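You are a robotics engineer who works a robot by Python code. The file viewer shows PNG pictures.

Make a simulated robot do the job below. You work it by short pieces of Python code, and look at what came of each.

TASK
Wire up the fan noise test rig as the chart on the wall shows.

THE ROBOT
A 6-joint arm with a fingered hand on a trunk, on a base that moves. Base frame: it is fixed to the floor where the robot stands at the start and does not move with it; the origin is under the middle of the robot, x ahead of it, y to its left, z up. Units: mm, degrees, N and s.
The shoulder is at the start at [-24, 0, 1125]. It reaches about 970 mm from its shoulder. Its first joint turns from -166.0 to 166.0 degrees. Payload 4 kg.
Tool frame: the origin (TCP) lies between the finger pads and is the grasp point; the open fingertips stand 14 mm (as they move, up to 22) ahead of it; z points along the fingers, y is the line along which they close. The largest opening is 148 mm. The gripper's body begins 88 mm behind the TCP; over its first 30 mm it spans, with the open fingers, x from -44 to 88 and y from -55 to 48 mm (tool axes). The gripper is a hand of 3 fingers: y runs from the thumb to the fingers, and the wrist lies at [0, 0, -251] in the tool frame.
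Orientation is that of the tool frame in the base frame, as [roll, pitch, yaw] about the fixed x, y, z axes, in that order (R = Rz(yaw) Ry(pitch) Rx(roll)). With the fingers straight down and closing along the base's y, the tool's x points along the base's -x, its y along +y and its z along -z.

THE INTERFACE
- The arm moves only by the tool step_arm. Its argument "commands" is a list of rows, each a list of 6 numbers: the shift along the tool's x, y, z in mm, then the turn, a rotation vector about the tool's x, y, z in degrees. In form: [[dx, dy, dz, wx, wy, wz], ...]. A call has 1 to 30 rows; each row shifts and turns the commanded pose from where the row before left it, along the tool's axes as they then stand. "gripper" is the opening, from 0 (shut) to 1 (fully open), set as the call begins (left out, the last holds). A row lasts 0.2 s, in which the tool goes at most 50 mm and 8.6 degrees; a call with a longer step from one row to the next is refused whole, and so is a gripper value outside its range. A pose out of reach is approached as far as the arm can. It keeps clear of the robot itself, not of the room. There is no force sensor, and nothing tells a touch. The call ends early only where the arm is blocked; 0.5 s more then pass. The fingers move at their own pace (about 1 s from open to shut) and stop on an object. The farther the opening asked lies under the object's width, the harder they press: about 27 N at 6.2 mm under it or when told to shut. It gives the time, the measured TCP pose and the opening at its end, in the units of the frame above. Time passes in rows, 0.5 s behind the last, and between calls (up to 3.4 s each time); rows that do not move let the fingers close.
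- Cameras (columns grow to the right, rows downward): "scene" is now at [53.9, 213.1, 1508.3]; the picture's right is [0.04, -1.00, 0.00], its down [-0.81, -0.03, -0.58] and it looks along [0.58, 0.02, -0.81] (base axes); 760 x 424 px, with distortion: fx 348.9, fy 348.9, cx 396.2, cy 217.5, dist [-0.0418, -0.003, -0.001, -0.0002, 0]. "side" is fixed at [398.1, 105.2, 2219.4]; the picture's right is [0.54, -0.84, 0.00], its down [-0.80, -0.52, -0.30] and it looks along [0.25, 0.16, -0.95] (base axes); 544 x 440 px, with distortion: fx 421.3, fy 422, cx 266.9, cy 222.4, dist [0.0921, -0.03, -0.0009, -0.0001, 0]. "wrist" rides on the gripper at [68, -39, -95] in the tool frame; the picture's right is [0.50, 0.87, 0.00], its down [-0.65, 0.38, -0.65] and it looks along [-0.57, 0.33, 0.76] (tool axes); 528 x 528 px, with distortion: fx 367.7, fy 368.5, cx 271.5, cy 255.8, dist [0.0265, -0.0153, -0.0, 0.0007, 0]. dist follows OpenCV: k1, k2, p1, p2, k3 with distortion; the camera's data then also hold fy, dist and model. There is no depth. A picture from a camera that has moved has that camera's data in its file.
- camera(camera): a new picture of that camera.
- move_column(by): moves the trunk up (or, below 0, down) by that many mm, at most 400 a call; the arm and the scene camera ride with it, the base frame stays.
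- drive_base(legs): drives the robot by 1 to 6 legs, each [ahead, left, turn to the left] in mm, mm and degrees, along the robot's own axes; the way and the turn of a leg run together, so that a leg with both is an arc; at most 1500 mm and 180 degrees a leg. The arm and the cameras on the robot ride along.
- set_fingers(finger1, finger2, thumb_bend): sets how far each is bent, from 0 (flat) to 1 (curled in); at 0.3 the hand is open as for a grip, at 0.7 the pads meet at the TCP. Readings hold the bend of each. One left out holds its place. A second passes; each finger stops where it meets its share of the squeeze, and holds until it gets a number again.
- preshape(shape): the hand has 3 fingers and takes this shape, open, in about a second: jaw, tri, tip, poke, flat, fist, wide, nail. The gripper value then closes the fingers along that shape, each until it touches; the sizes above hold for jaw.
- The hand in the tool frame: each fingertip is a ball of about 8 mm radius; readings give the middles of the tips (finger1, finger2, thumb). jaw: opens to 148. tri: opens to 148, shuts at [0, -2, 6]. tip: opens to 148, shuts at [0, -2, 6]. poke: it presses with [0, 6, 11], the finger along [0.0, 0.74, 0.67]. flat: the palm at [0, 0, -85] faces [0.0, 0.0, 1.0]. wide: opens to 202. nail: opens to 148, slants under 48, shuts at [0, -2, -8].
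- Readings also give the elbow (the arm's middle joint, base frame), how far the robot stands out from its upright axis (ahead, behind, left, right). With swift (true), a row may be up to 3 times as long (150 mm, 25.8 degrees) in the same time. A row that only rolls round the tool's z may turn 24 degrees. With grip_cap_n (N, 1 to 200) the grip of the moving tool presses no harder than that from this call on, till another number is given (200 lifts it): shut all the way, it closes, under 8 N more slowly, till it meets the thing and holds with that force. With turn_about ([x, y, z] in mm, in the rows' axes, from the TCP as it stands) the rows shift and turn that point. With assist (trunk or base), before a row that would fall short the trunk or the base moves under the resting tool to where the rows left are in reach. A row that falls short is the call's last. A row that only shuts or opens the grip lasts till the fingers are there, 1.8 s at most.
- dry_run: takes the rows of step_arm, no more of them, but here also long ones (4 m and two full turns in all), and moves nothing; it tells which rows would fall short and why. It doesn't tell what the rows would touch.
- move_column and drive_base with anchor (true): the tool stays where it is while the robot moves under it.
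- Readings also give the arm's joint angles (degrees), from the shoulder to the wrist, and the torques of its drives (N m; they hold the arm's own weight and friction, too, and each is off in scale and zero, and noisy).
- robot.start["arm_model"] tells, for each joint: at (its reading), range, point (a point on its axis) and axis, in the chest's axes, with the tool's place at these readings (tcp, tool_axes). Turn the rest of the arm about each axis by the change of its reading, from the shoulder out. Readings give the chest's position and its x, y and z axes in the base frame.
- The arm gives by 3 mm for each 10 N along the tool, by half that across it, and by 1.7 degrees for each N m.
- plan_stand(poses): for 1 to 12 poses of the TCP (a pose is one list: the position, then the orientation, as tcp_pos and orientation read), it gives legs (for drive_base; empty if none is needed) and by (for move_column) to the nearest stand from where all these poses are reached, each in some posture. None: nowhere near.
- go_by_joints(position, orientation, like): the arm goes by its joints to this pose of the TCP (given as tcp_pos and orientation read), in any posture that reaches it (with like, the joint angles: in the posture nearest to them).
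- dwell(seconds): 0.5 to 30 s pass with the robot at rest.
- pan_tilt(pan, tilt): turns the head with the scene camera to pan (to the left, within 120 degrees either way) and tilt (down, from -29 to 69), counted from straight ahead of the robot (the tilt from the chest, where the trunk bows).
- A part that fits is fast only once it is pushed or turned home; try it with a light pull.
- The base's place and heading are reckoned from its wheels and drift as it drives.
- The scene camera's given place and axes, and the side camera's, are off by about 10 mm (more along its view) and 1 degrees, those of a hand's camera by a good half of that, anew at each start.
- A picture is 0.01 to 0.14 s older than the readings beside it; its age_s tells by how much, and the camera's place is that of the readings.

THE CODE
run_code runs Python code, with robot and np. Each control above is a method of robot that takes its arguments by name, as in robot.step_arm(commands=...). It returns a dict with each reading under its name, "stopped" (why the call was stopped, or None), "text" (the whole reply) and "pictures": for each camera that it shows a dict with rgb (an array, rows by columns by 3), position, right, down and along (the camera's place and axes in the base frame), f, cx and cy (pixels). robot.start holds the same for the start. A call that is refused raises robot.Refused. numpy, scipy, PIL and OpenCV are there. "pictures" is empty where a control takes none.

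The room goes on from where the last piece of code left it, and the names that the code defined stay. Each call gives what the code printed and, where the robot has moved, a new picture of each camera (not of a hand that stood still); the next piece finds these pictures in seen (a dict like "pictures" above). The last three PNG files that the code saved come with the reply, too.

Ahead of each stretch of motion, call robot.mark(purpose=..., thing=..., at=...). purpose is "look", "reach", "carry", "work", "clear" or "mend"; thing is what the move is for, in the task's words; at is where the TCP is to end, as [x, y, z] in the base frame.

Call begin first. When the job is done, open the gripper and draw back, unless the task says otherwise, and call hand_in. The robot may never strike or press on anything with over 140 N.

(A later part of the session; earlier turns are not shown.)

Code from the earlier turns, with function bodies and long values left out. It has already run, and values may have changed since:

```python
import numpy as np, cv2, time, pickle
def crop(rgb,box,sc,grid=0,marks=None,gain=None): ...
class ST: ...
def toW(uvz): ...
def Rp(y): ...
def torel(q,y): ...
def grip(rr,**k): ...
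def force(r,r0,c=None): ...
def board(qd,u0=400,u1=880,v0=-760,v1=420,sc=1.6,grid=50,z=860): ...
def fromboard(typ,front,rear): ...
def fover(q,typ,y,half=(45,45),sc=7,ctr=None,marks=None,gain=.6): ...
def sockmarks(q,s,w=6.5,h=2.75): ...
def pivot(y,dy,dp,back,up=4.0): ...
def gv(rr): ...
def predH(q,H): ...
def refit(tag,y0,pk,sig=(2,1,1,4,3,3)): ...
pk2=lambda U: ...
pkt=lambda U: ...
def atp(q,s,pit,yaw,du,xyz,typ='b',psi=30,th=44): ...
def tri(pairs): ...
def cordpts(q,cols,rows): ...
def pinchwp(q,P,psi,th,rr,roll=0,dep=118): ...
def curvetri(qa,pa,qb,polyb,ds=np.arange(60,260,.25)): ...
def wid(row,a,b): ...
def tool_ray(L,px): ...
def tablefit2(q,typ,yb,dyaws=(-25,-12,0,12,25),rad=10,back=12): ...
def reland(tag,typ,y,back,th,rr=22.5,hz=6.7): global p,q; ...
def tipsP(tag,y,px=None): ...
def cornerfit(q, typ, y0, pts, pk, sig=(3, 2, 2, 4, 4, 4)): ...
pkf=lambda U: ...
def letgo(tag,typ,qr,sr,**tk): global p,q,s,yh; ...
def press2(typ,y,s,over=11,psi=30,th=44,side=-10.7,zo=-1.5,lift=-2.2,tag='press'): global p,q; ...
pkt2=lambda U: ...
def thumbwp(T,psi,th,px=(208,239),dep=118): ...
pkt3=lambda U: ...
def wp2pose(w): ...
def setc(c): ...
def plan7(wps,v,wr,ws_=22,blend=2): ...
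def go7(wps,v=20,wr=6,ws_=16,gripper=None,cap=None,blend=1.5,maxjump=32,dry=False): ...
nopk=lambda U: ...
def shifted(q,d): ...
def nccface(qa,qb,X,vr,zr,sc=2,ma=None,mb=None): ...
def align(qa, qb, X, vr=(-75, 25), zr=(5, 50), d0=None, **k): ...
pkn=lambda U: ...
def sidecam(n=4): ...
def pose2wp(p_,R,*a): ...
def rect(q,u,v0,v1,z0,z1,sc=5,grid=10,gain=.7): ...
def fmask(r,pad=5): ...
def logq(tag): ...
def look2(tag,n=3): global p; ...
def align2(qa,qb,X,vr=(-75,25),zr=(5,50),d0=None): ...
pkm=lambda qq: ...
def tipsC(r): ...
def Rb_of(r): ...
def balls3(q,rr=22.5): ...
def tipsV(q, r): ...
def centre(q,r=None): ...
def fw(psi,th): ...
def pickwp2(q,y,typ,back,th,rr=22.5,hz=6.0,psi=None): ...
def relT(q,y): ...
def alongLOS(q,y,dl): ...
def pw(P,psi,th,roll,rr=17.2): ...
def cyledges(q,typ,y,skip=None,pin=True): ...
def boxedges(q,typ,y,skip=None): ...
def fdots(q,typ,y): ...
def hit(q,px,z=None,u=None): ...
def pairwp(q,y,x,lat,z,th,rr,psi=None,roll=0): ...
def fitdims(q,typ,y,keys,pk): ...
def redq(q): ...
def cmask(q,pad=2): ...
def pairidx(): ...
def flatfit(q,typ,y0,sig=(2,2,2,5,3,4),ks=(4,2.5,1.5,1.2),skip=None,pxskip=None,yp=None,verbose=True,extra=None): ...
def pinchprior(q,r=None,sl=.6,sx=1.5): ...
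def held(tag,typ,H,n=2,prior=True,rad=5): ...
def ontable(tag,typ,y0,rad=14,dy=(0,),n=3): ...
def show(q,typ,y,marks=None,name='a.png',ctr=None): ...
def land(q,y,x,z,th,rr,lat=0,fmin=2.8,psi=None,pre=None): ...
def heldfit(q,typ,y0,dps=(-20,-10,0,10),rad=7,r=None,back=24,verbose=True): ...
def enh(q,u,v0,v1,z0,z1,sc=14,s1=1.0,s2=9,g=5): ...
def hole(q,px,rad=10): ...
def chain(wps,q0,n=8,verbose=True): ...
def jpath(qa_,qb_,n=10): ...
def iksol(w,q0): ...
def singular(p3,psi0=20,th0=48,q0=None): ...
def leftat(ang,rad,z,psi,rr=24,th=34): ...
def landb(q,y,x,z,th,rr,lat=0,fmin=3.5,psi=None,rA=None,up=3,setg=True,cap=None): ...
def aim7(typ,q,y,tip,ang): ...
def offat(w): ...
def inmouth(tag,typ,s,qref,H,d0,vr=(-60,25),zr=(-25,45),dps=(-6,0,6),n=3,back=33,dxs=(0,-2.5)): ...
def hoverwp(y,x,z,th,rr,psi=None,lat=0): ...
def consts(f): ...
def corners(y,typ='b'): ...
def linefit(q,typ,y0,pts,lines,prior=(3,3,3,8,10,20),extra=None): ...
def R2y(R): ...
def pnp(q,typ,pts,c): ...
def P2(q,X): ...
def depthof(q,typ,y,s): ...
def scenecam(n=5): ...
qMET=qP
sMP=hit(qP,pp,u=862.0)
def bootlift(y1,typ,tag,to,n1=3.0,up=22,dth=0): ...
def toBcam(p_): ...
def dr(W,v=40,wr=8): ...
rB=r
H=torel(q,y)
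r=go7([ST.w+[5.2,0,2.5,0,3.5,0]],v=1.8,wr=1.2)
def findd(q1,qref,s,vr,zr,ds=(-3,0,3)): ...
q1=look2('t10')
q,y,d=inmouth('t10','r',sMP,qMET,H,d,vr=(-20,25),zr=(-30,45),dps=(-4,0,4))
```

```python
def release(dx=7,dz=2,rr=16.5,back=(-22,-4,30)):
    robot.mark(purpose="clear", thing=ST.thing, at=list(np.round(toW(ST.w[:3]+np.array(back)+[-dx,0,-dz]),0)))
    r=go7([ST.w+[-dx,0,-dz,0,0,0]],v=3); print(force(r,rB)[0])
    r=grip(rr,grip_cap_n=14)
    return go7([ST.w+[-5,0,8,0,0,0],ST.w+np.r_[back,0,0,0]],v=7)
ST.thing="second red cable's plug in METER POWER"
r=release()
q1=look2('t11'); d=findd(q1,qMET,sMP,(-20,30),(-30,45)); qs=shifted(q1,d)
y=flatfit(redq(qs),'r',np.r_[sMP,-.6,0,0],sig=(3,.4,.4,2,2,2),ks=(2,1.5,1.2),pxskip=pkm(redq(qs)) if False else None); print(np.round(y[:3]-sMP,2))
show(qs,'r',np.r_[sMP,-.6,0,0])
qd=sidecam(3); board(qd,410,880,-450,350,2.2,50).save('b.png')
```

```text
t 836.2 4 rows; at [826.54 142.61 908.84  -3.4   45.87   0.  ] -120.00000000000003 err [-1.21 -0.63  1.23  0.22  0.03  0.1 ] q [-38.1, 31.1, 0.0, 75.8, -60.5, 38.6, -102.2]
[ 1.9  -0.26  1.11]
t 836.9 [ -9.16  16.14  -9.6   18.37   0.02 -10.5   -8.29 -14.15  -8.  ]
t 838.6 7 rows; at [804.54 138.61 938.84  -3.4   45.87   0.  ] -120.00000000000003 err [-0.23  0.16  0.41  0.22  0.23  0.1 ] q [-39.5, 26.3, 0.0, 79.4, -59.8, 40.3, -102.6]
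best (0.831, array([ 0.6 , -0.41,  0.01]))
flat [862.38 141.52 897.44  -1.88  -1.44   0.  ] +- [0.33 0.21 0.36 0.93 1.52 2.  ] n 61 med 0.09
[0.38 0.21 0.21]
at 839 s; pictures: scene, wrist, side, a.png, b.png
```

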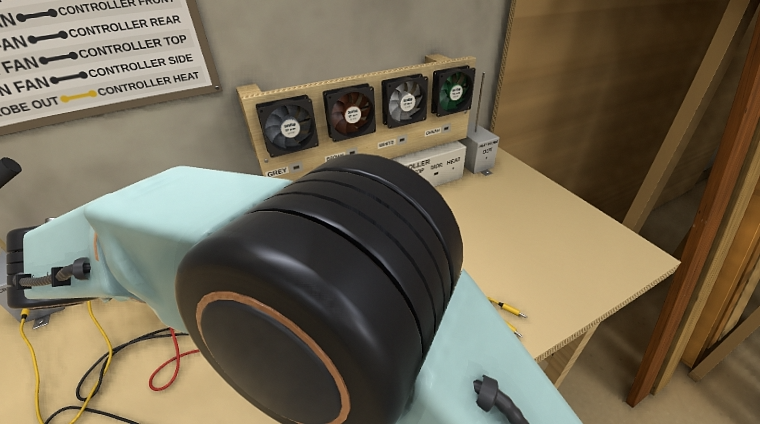

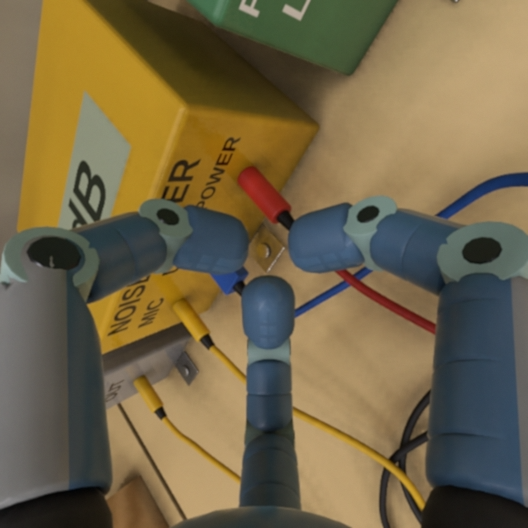

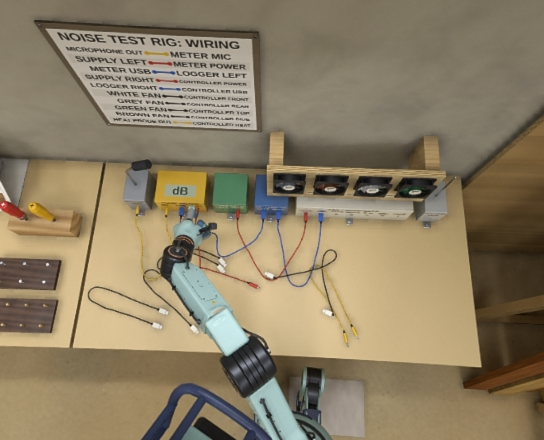

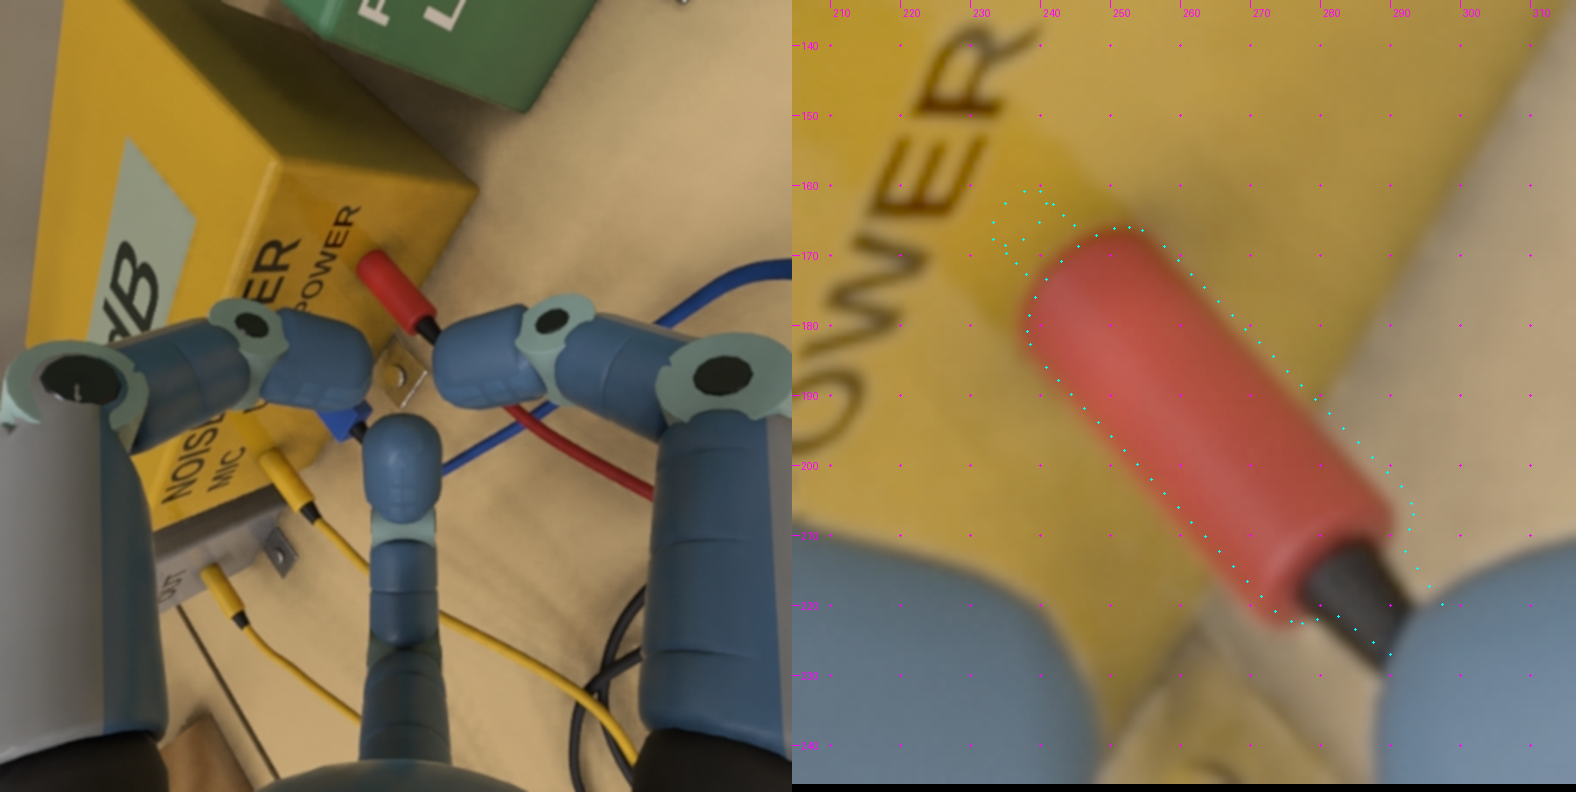

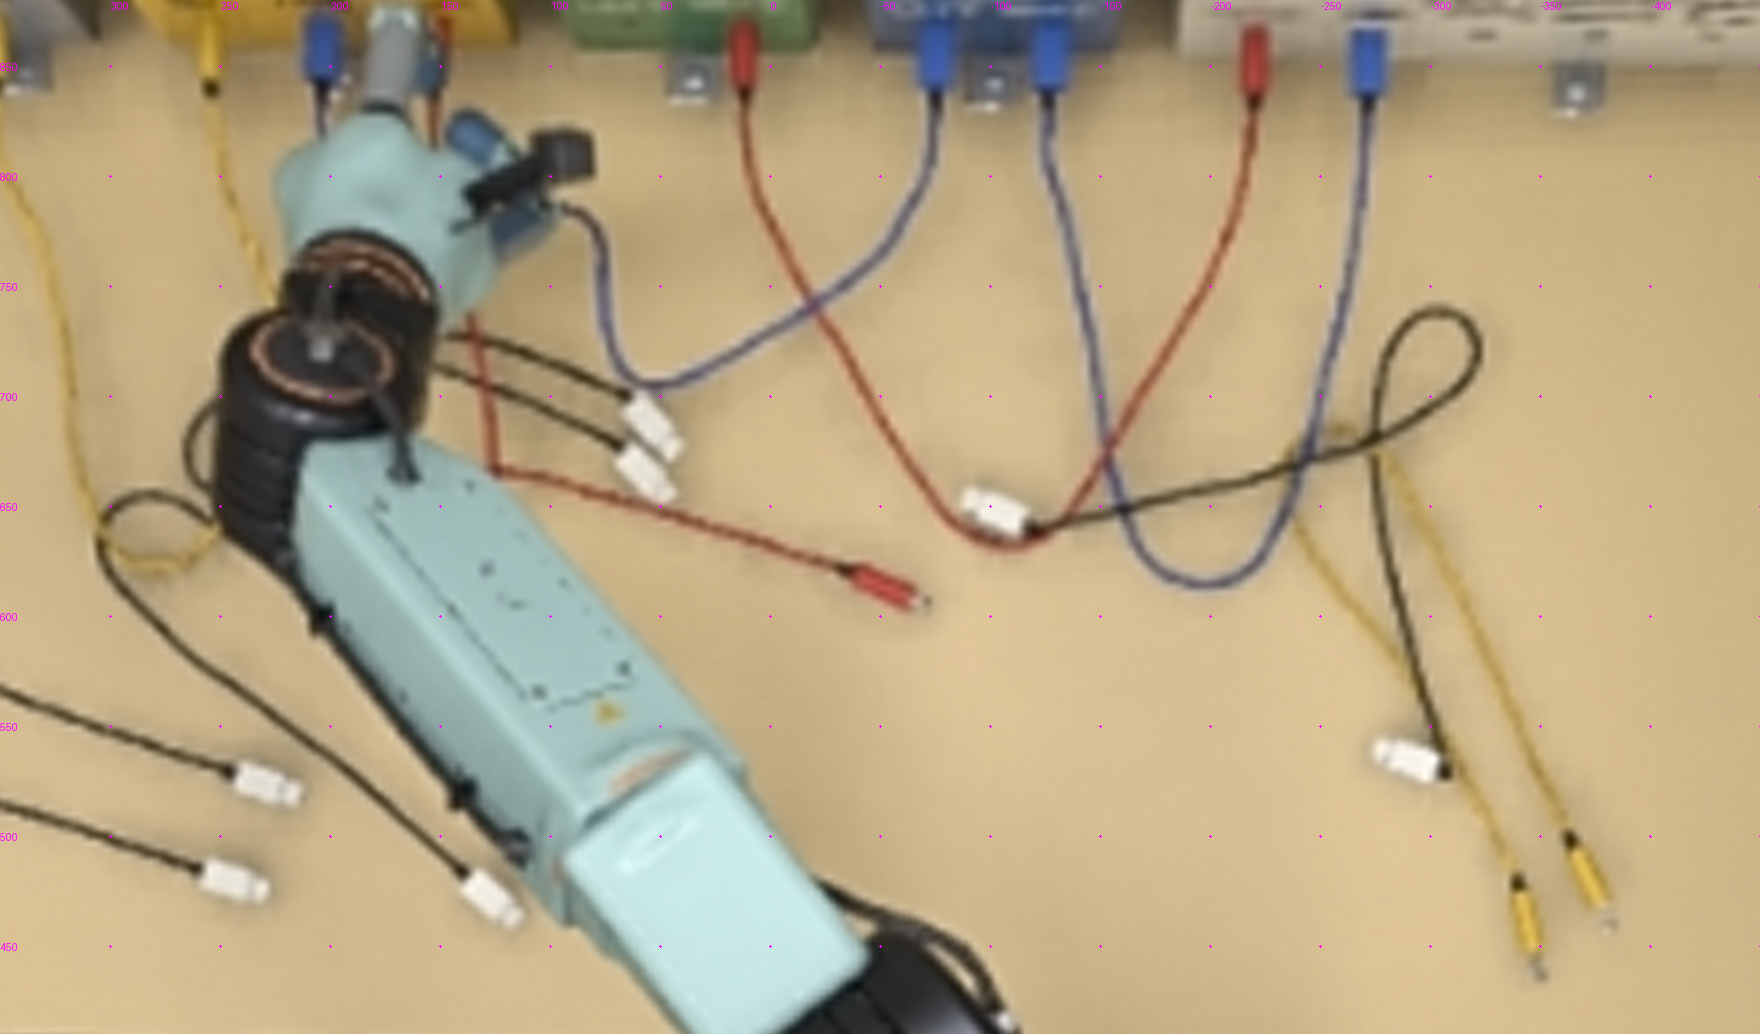

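```python
yL=fromboard('r',(608.5,-63),(619.5,-37.5)); print(yL)
hU=hoverwp(yL,-35.5,18,34,16.5)
ST.thing="second red cable's other plug (for SUPPLY LEFT)"
robot.mark(purpose="reach", thing=ST.thing, at=list(np.round(toW(hU[:3]),0)))
W=[np.array((735,85,955,-40,38,0.)),np.array((650,-5,925,-95,34,0.)),hU]
P=dr(W,22,6)
r=go7(W,v=22,wr=6.5,gripper=gv(16.5),cap=14); rA=r
q,y=ontable('u1','r',yL,dy=(-6,0,6))
show(q,'r',y)
```

```text
[ 608.34  -63.38  863.45 -113.33    0.      0.  ]
20 [0.  5.2] q1 min -43.0 every row is in reach

t 842.9 19 rows; at [ 621.85  -32.5   891.62 -113.33   34.      0.  ] -120.00000000000003 err [-1.44 -0.3  -0.07  0.15 -0.2   0.1 ] q [-31.7, 27.7, 0.0, 78.0, -25.4, 92.7, -30.1]
flat [ 607.5   -69.89  863.06 -112.39    0.02    0.  ] +- [0.23 0.32 0.53 0.4  0.49 1.  ] n 56 med 0.04
tips in plug frame [[-41.5, -15.5, 19.2], [-41.3, 14.5, 20.2], [-21.6, -1.2, 33.2]]
at 843 s; pictures: scene, wrist, side, a.png
```

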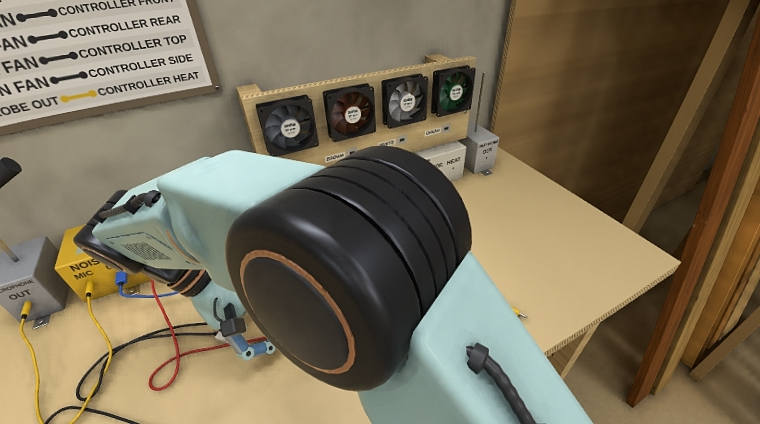

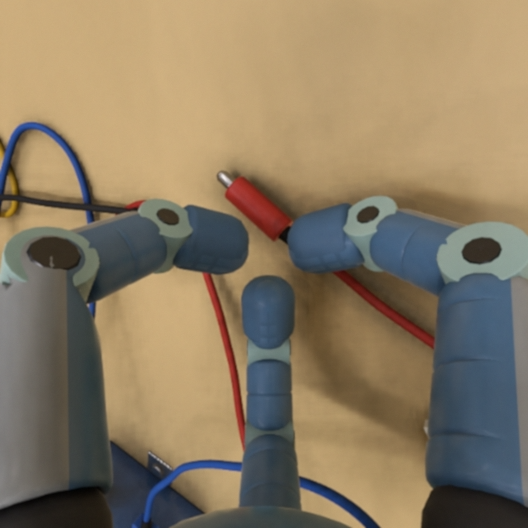

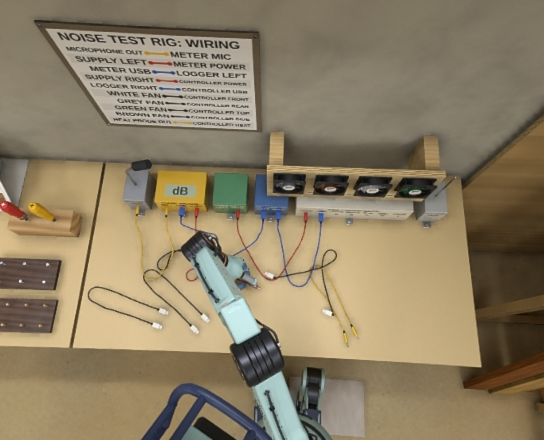

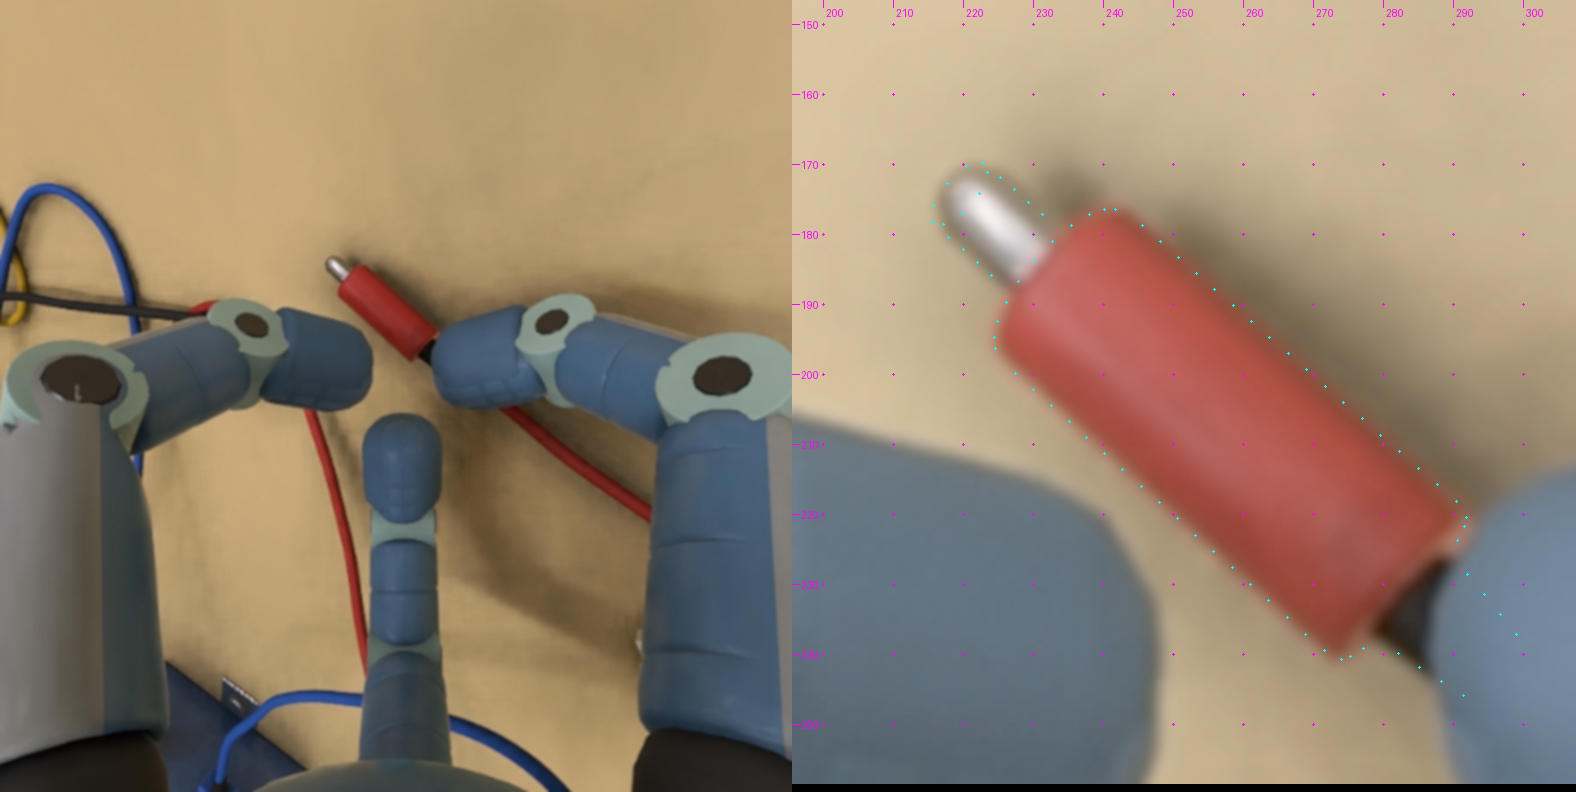

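```python
out=landb(q,y,-35.3,-1.5,34,16.5,cap=14,setg=False,rA=rA)
q1,y1=ontable('u2','r',y,rad=4)
T=(tipsV(q1,ST.r)-y1[:3])@Rp(y1)
ok=abs(T[:2,0].mean()+36)<1.8 and abs(T[:2,1].mean())<2 and T[:2,2].max()<3.6
print(ok)
if ok:
    y1s=y1.copy(); y1s[:3]+=Rp(y1)[:,0]*2.5; H=torel(q1,y1s)
    r=bootlift(y1,'r','u3',(820,57,905))
    q=look2('u3')
    y=heldfit(q,'r',predH(q,H),dps=(-16,-8,0,8),rad=7,back=33); y=y[0] if isinstance(y,tuple) else y
    show(q,'r',y)
else: show(q1,'r',y1)
```

```text
t 844.6 6 rows; at [ 620.1   -39.15  870.66 -112.39   34.      0.  ] -120.00000000000003 err [-1.09  1.78  2.81  0.21 -0.4   0.  ] q [-31.3, 27.8, 0.0, 80.9, -25.9, 89.3, -29.9]
[-1.03 -2.81 -8.22] [ 14.2   8.2  -8.4 -14.9   6.7  -7.8   0.1 -16.4  -8. ]
flat [ 607.93  -68.92  863.29 -112.75    0.03    0.  ] +- [0.23 0.25 0.45 0.41 0.49 1.  ] n 49 med 0.09
tips in plug frame [[-36.8, -15.6, 1.1], [-35.5, 13.5, 1.4], [-16.2, -1.3, 14.3]]
True
[[10.1, 4.9, -6.8], [-12.3, 5.6, -7.2], [0.1, -16.4, -8.0]]
t 847.0 5 rows; at [ 620.1   -39.15  873.66 -112.39   34.      0.  ] -120.00000000000003 err [-0.35  0.1  -0.22  0.31 -0.1  -0.1 ] q [-31.3, 27.8, 0.0, 80.8, -26.0, 89.6, -30.0]
[[7.5, 2.2, -4.3], [-9.4, 4.0, -5.1], [0.1, -16.4, -8.0]]
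t 848.2 5 rows; at [ 620.1   -39.15  878.66 -112.39   34.      0.  ] -120.00000000000003 err [-2.17  0.37 -0.22  0.31 -0.1  -0.1 ] q [-31.3, 27.6, 0.0, 80.6, -26.0, 90.1, -30.2]
[[5.9, 2.1, -1.8], [-10.2, 4.3, -2.9], [0.1, -16.4, -8.0]]
t 849.4 5 rows; at [ 620.1   -39.15  892.66 -112.39   34.      0.  ] -120.00000000000003 err [-0.71  0.08 -0.82  0.31 -0.1  -0.1 ] q [-31.5, 26.7, 0.0, 79.6, -26.0, 91.8, -30.9]
[[5.9, 2.1, -1.8], [-10.2, 4.3, -2.9], [0.1, -16.4, -8.0]]
flat [ 609.72  -79.56  877.4  -106.26   -1.07   -0.15] +- [0.35 0.37 0.69 1.12 1.87 3.  ] n 36 med 0.19
score 46.2 [[-35.3, -8.1, 2.7], [-36.1, 8.2, 2.4], [-23.1, -3.5, 18.4]] th_eff 35.1
at 849 s; pictures: scene, wrist, side, a.png
```

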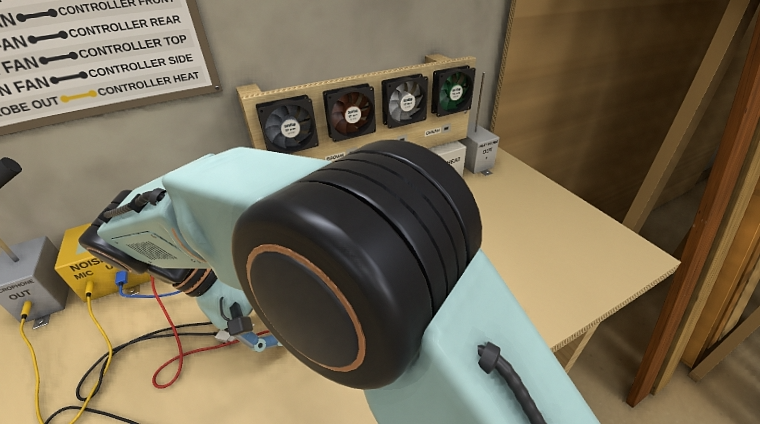

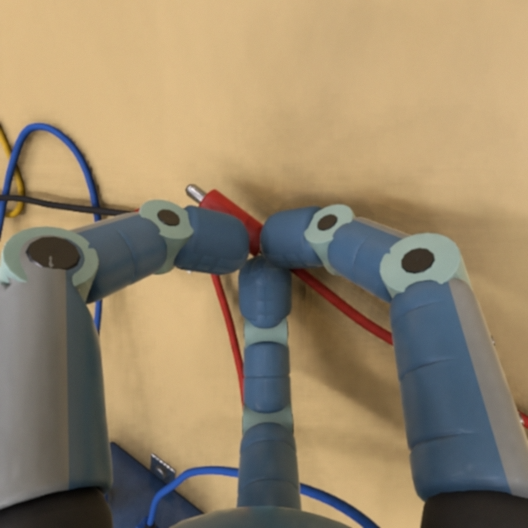

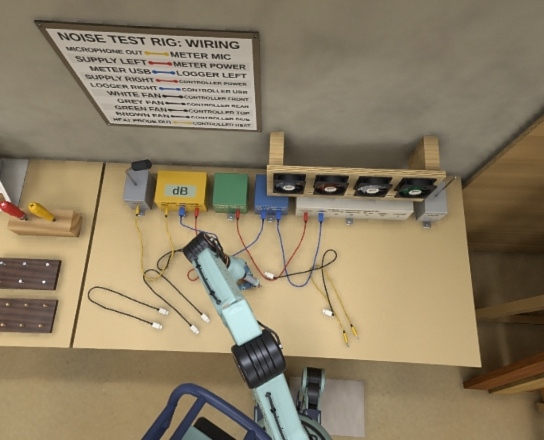

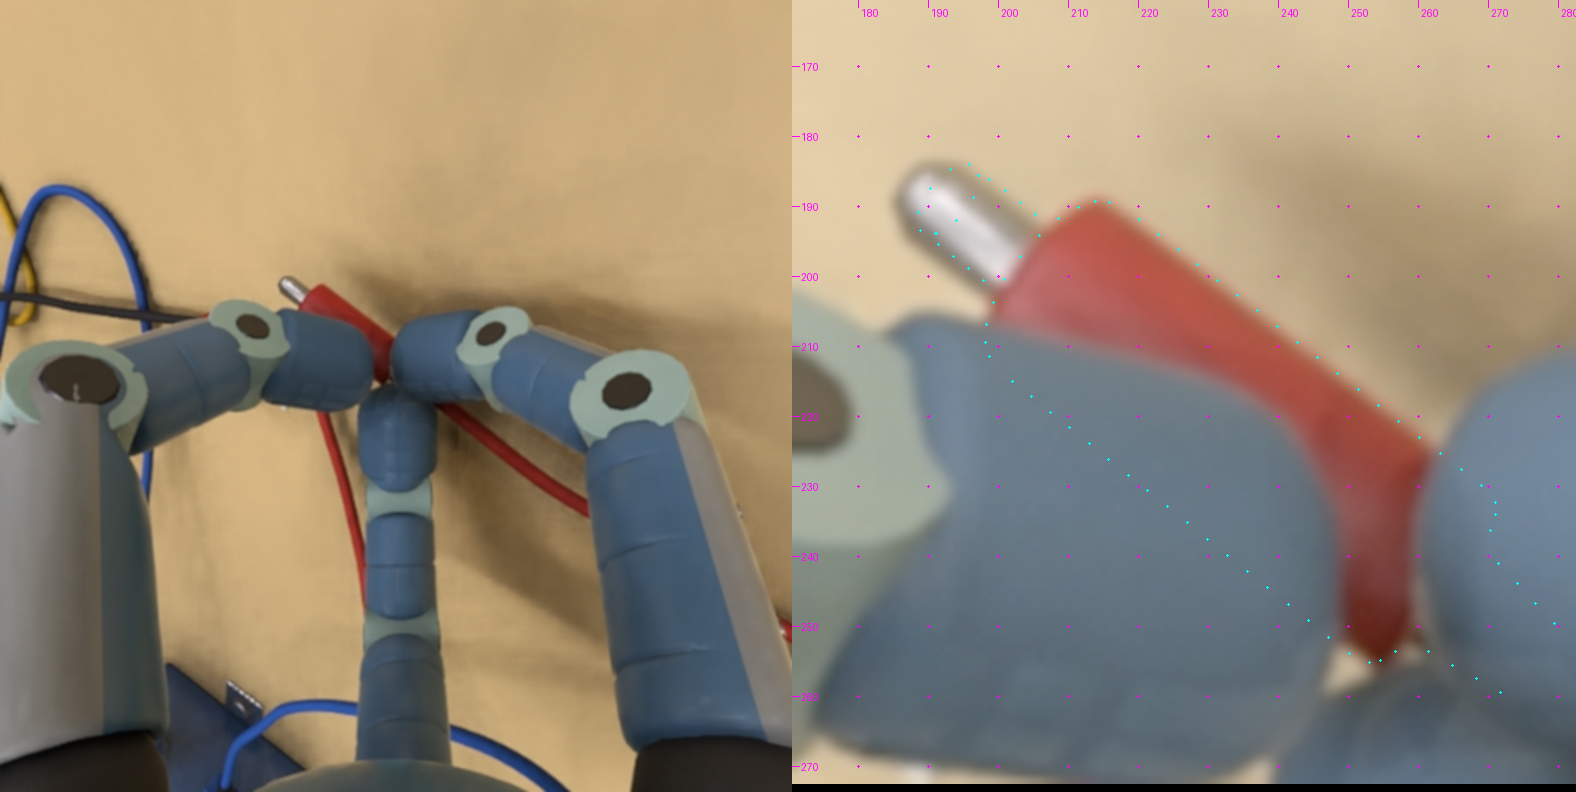

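```python
H=torel(q,y)
sSL=np.array([859.8,57.2,896.3])
wA=aim7('r',q,y,sSL+[-24,0,2],(-.6,2,0)); print(np.round(wA,1))
W=[np.array(w,float) for w in [(632,-20,915,-92,35,0),(680,45,935,-48,36,0),(745,60,930,-15,37,0)]]+[wA]
P=dr(W,14,5)
r=go7(W,v=13,wr=5); rB=r; print(r['fingertips'])
q=look2('u4')
y=heldfit(q,'r',predH(q,H),dps=(-8,0,8),rad=7,back=33); y=y[0] if isinstance(y,tuple) else y
show(q,'r',y)
rect(q,859.8,-20,100,850,955,sc=8).save('b.png')
```

```text
[785.2  55.7 910.2  -6.7  37.    0. ]
24 [0.  4.9] q1 min -43.0 every row is in reach

t 854.9 24 rows; at [785.19  55.7  910.21  -6.73  37.03   0.  ] -120.00000000000003 err [-2.96 -0.88  0.56  0.05  0.27  0.3 ] q [-32.1, 20.8, 0.0, 88.4, -47.9, 37.3, -111.7]
[[5.9, 2.1, -1.8], [-10.2, 4.3, -2.9], [0.1, -16.4, -8.0]]
flat [823.57  55.14 902.35  -2.42   9.48  -0.1 ] +- [0.4  0.56 0.9  1.39 2.25 3.  ] n 30 med 0.05
score 43.7 [[-34.3, -8.0, 3.1], [-35.6, 8.2, 2.9], [-20.5, -3.2, 17.2]] th_eff 27.6
at 855 s; pictures: scene, wrist, side, a.png, b.png
```

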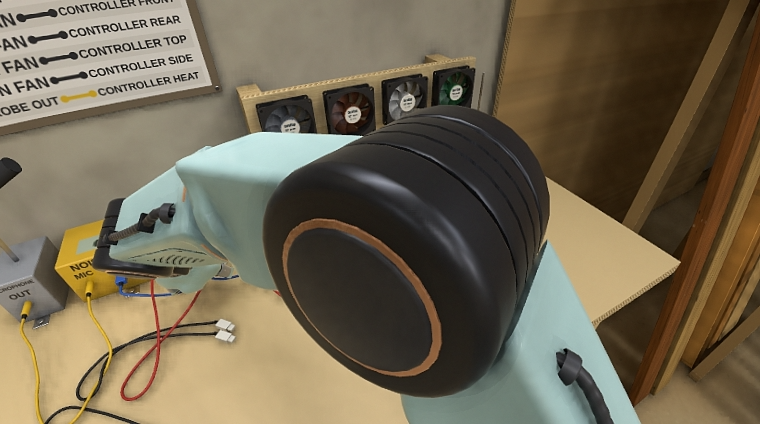

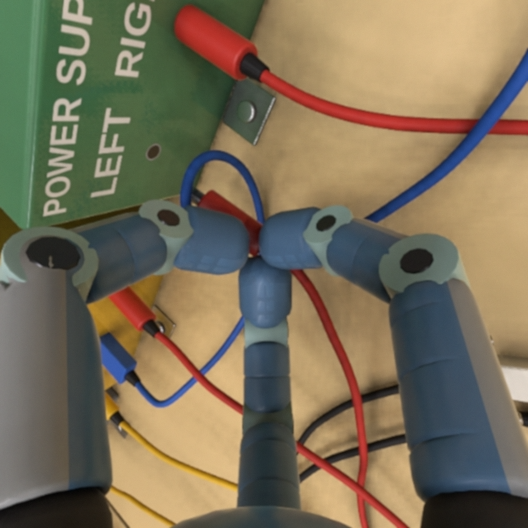

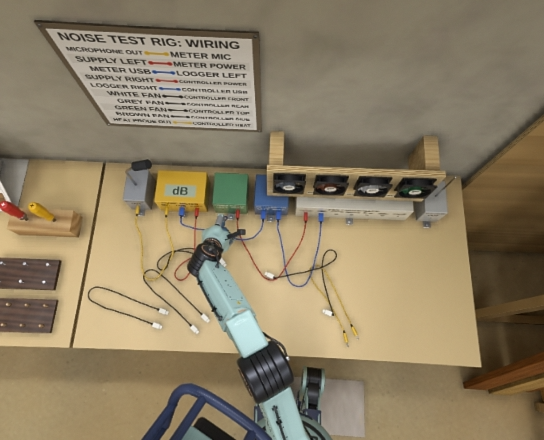

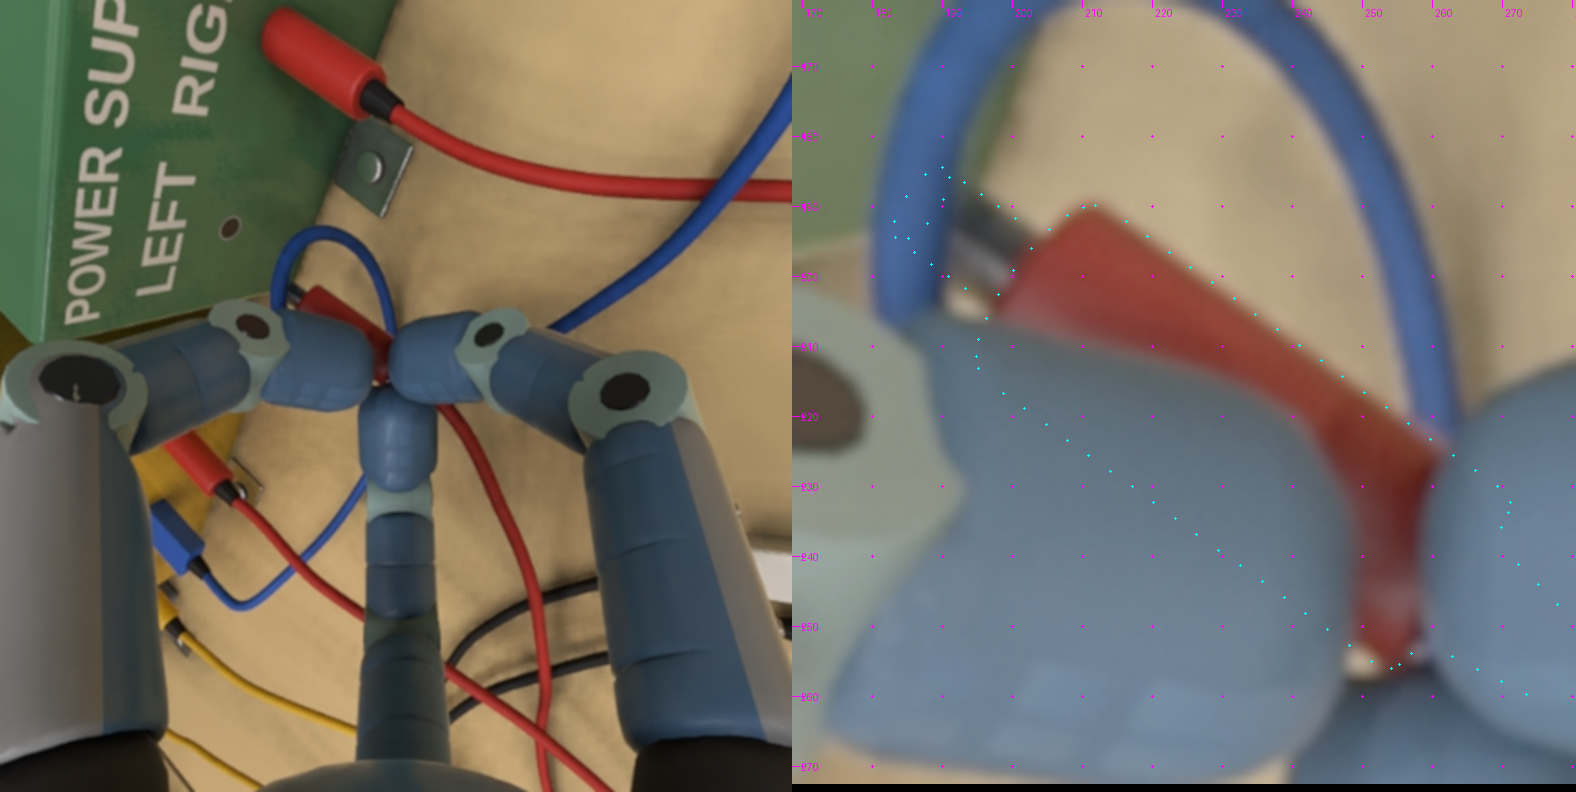

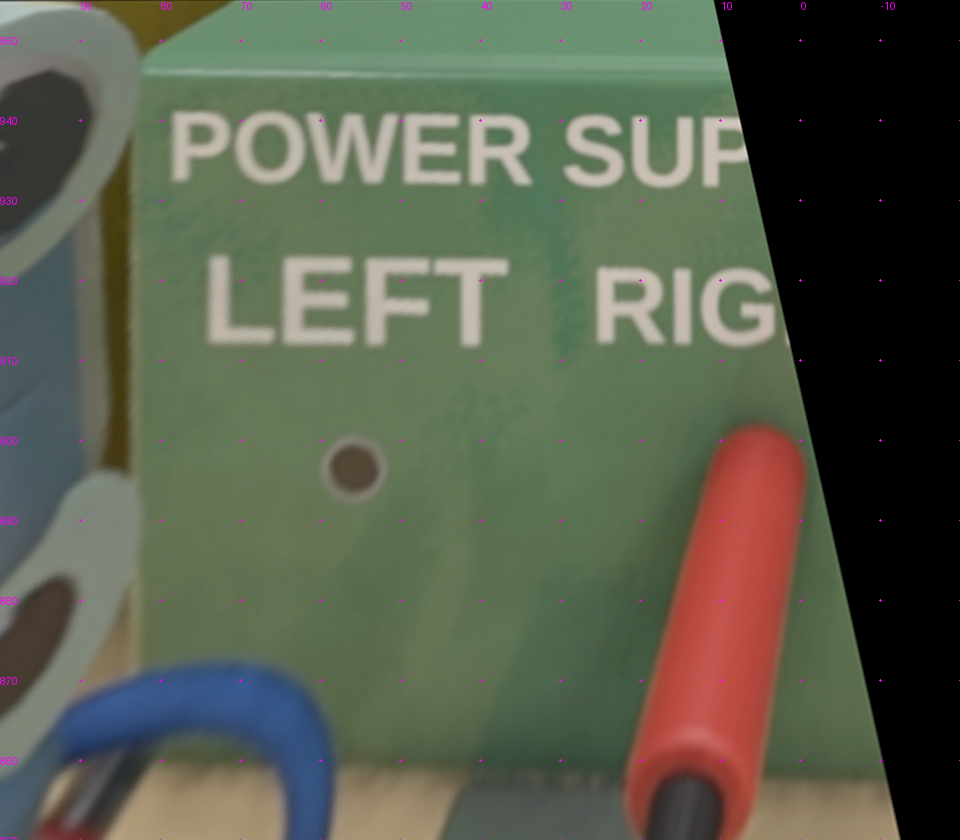

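```python
qSL=q; sSL=hit(q,P2(q,(859.8,55.9,896.5)),u=859.6); print(sSL)
H=torel(q,y)
robot.mark(purpose="mend", thing="blue cord lying over the red plug's pin", at=list(np.round(toW(ST.w[:3]+[-20,0,-4]),0)))
r=go7([ST.w+[-20,0,-4,1,-9,0]],v=5,wr=2.5); print(r['fingertips'])
q=look2('u5')
y=heldfit(q,'r',predH(q,H),dps=(-8,0,8),rad=7,back=33); y=y[0] if isinstance(y,tuple) else y
show(q,'r',y)
```

```text
[859.6   55.76 896.71]
t 856.3 6 rows; at [765.19  55.7  906.21  -5.73  28.03   0.  ] -120.00000000000003 err [-2.79 -0.36 -0.05 -0.05  0.07  0.1 ] q [-31.1, 20.9, 0.0, 84.9, -32.1, 43.4, -126.6]
[[5.9, 2.1, -1.8], [-10.2, 4.3, -2.9], [0.1, -16.4, -8.0]]
flat [802.13  55.19 892.49  -2.85   3.18   0.32] +- [0.26 0.61 0.96 1.41 2.15 3.  ] n 37 med 0.08
score 40.1 [[-33.9, -8.2, 3.9], [-35.6, 8.0, 3.9], [-19.5, -3.1, 17.3]] th_eff 24.9
at 856 s; pictures: scene, wrist, side, a.png
```

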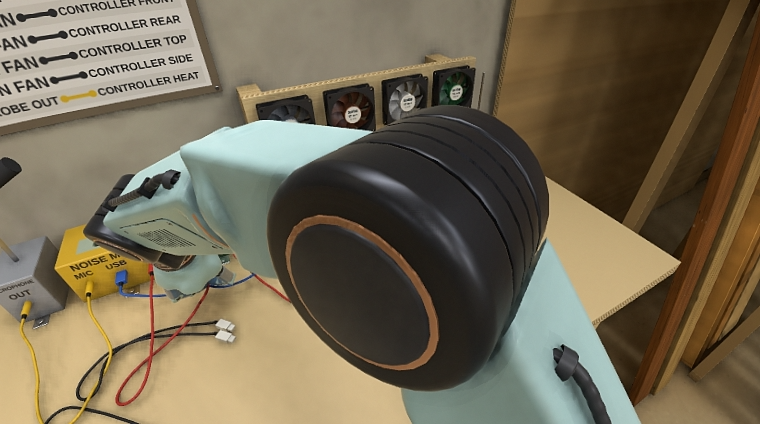

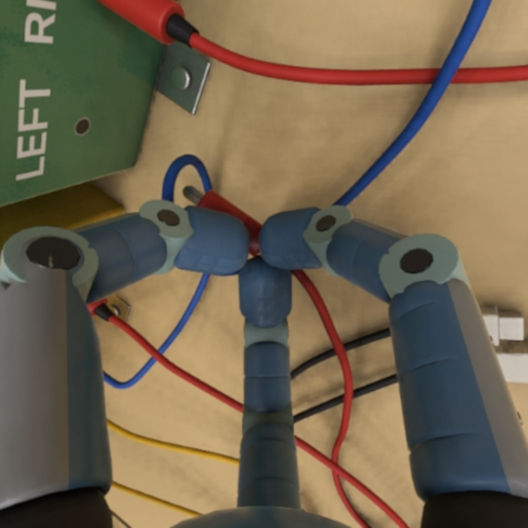

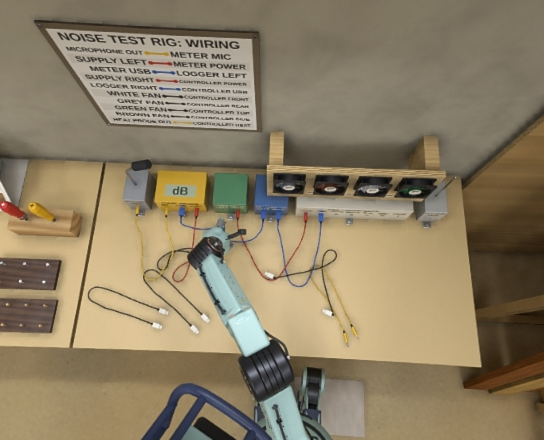

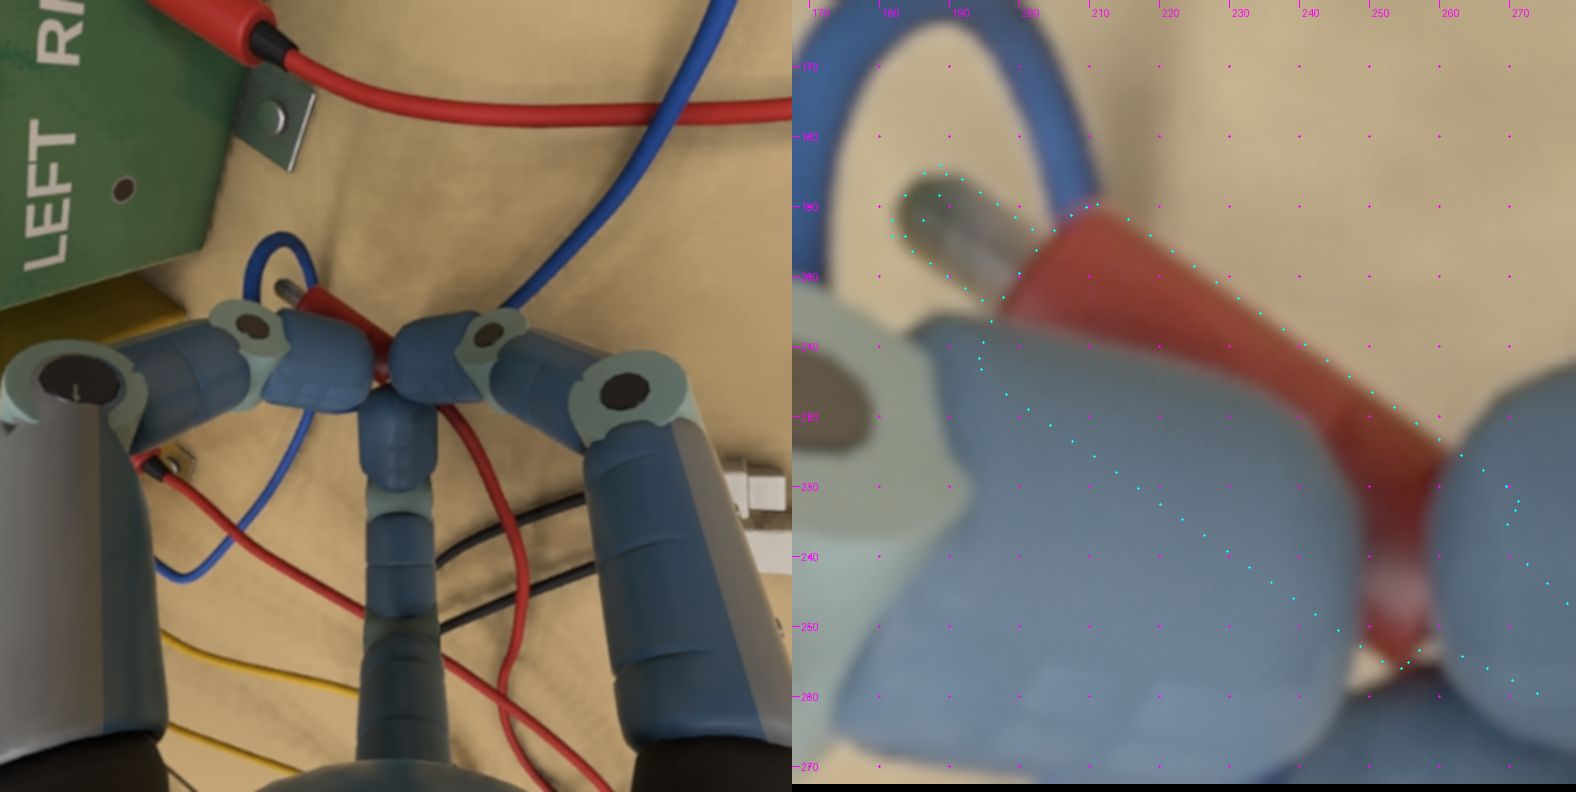

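```python
ym=pivot(y,1.5,-4,33,up=0) if False else y.copy()
H=torel(q,y)
wA=aim7('r',q,y,sSL+[-13,0,0],(-.6,3,0)); print(np.round(wA,1))
robot.mark(purpose="carry", thing="second red cable's other plug to SUPPLY LEFT", at=list(np.round(toW(wA[:3]),0)))
W=[ST.w+[-2,0,18,0,0,0],ST.w+[10,0,33,0,0,0],wA+[-2,0,26,0,0,0],wA]
r=go7(W,v=8,wr=2.5); print(r['fingertips']); rB=r
q,y,d=inmouth('u6','r',sSL,qSL,H,None,vr=(-35,25),zr=(-20,50),dps=(-8,-4,0,4))
show(q,'r',y,marks=sockmarks(q,sSL,3,3))
```

```text
[798.7  54.4 910.1  -3.5  27.8   0. ]
t 859.0 12 rows; at [798.65  54.44 910.07  -3.48  27.85   0.  ] -120.00000000000003 err [-0.84  0.4  -0.3  -0.2   0.05  0.1 ] q [-28.8, 25.0, 0.0, 76.8, -27.4, 45.2, -135.2]
[[5.9, 2.1, -1.8], [-10.1, 4.5, -1.6], [0.1, -16.4, -8.0]]
track [ 0.87 -3.06] ncc 0.94 area 3218
align [ 0.28 -0.6   2.74] ncc 0.959
plug [ 1.14 -0.34  0.27] tip-socket [-15.13   0.19  -0.41] score 42.6 [[-34.0, -7.9, 3.2], [-34.6, 8.3, 1.8], [-20.2, -3.2, 17.4]] [  5.9   2.1  -1.8 -10.1   4.5  -1.6   0.1 -16.4  -8. ]
at 859 s; pictures: scene, wrist, side, a.png
```

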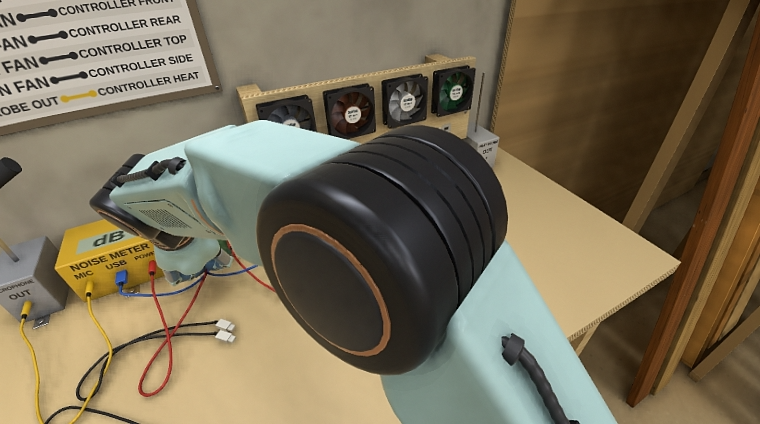

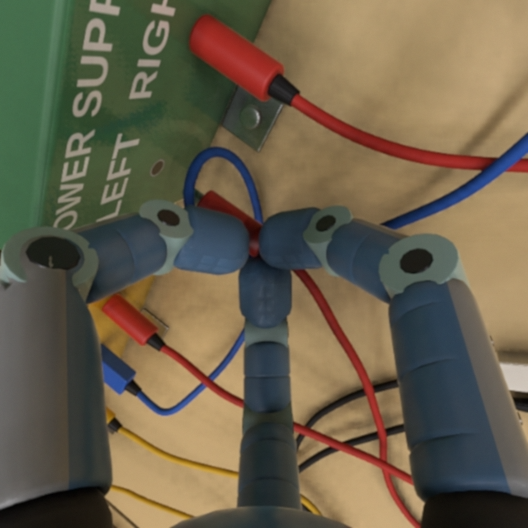

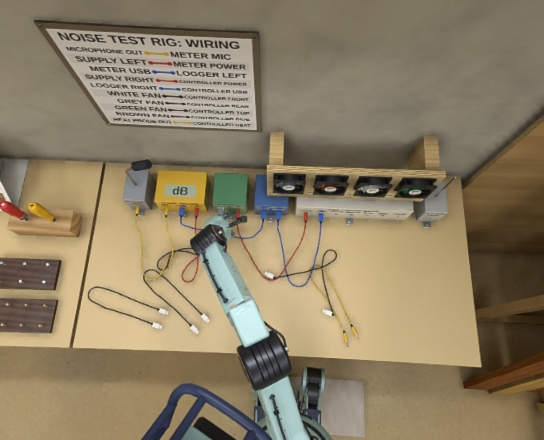

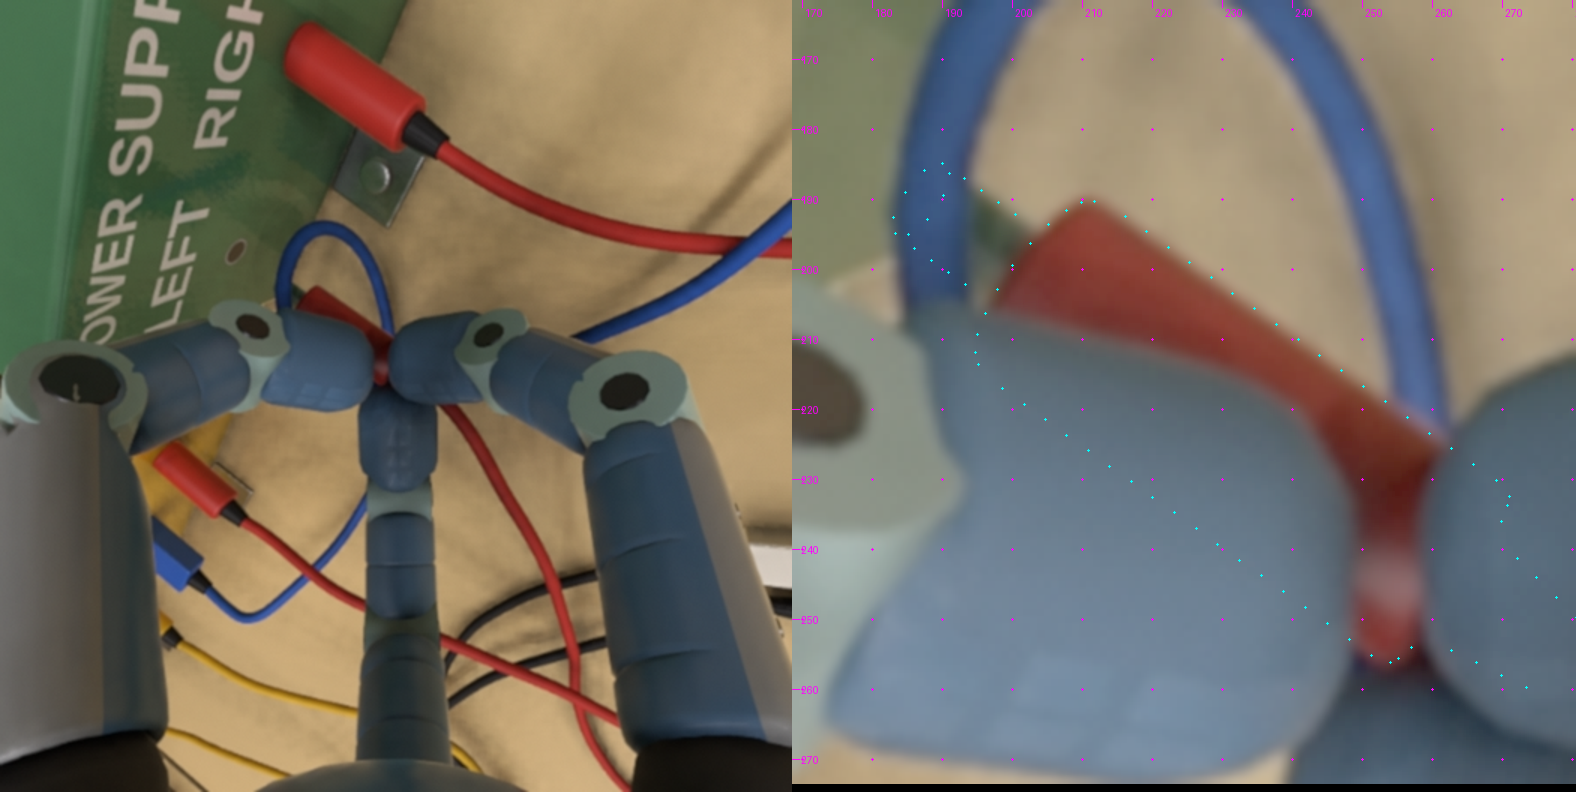

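```python
H=torel(q,y)
robot.mark(purpose="mend", thing="red plug's nose caught in the blue cord's coil", at=list(np.round(toW(ST.w[:3]+[-55,0,-6]),0)))
r=go7([ST.w+[-25,0,-6,0,0,0],ST.w+[-55,0,-6,0,0,0]],v=8,wr=2.5); print(r['fingertips'])
q=look2('u7'); show(q,'r',predH(q,H))
ps=scenecam(3); crop(ps['rgb'],(100,220,320,380),7).save('b.png')
```

```text
t 860.9 8 rows; at [743.65  54.44 904.07  -3.48  27.85   0.  ] -120.00000000000003 err [-1.98 -1.23  1.1   0.    0.15  0.2 ] q [-31.6, 18.0, 0.0, 90.4, -32.8, 40.7, -127.0]
[[5.9, 2.1, -1.8], [-10.1, 4.5, -1.6], [0.1, -16.4, -8.0]]
at 861 s; pictures: scene, wrist, side, a.png, b.png
```

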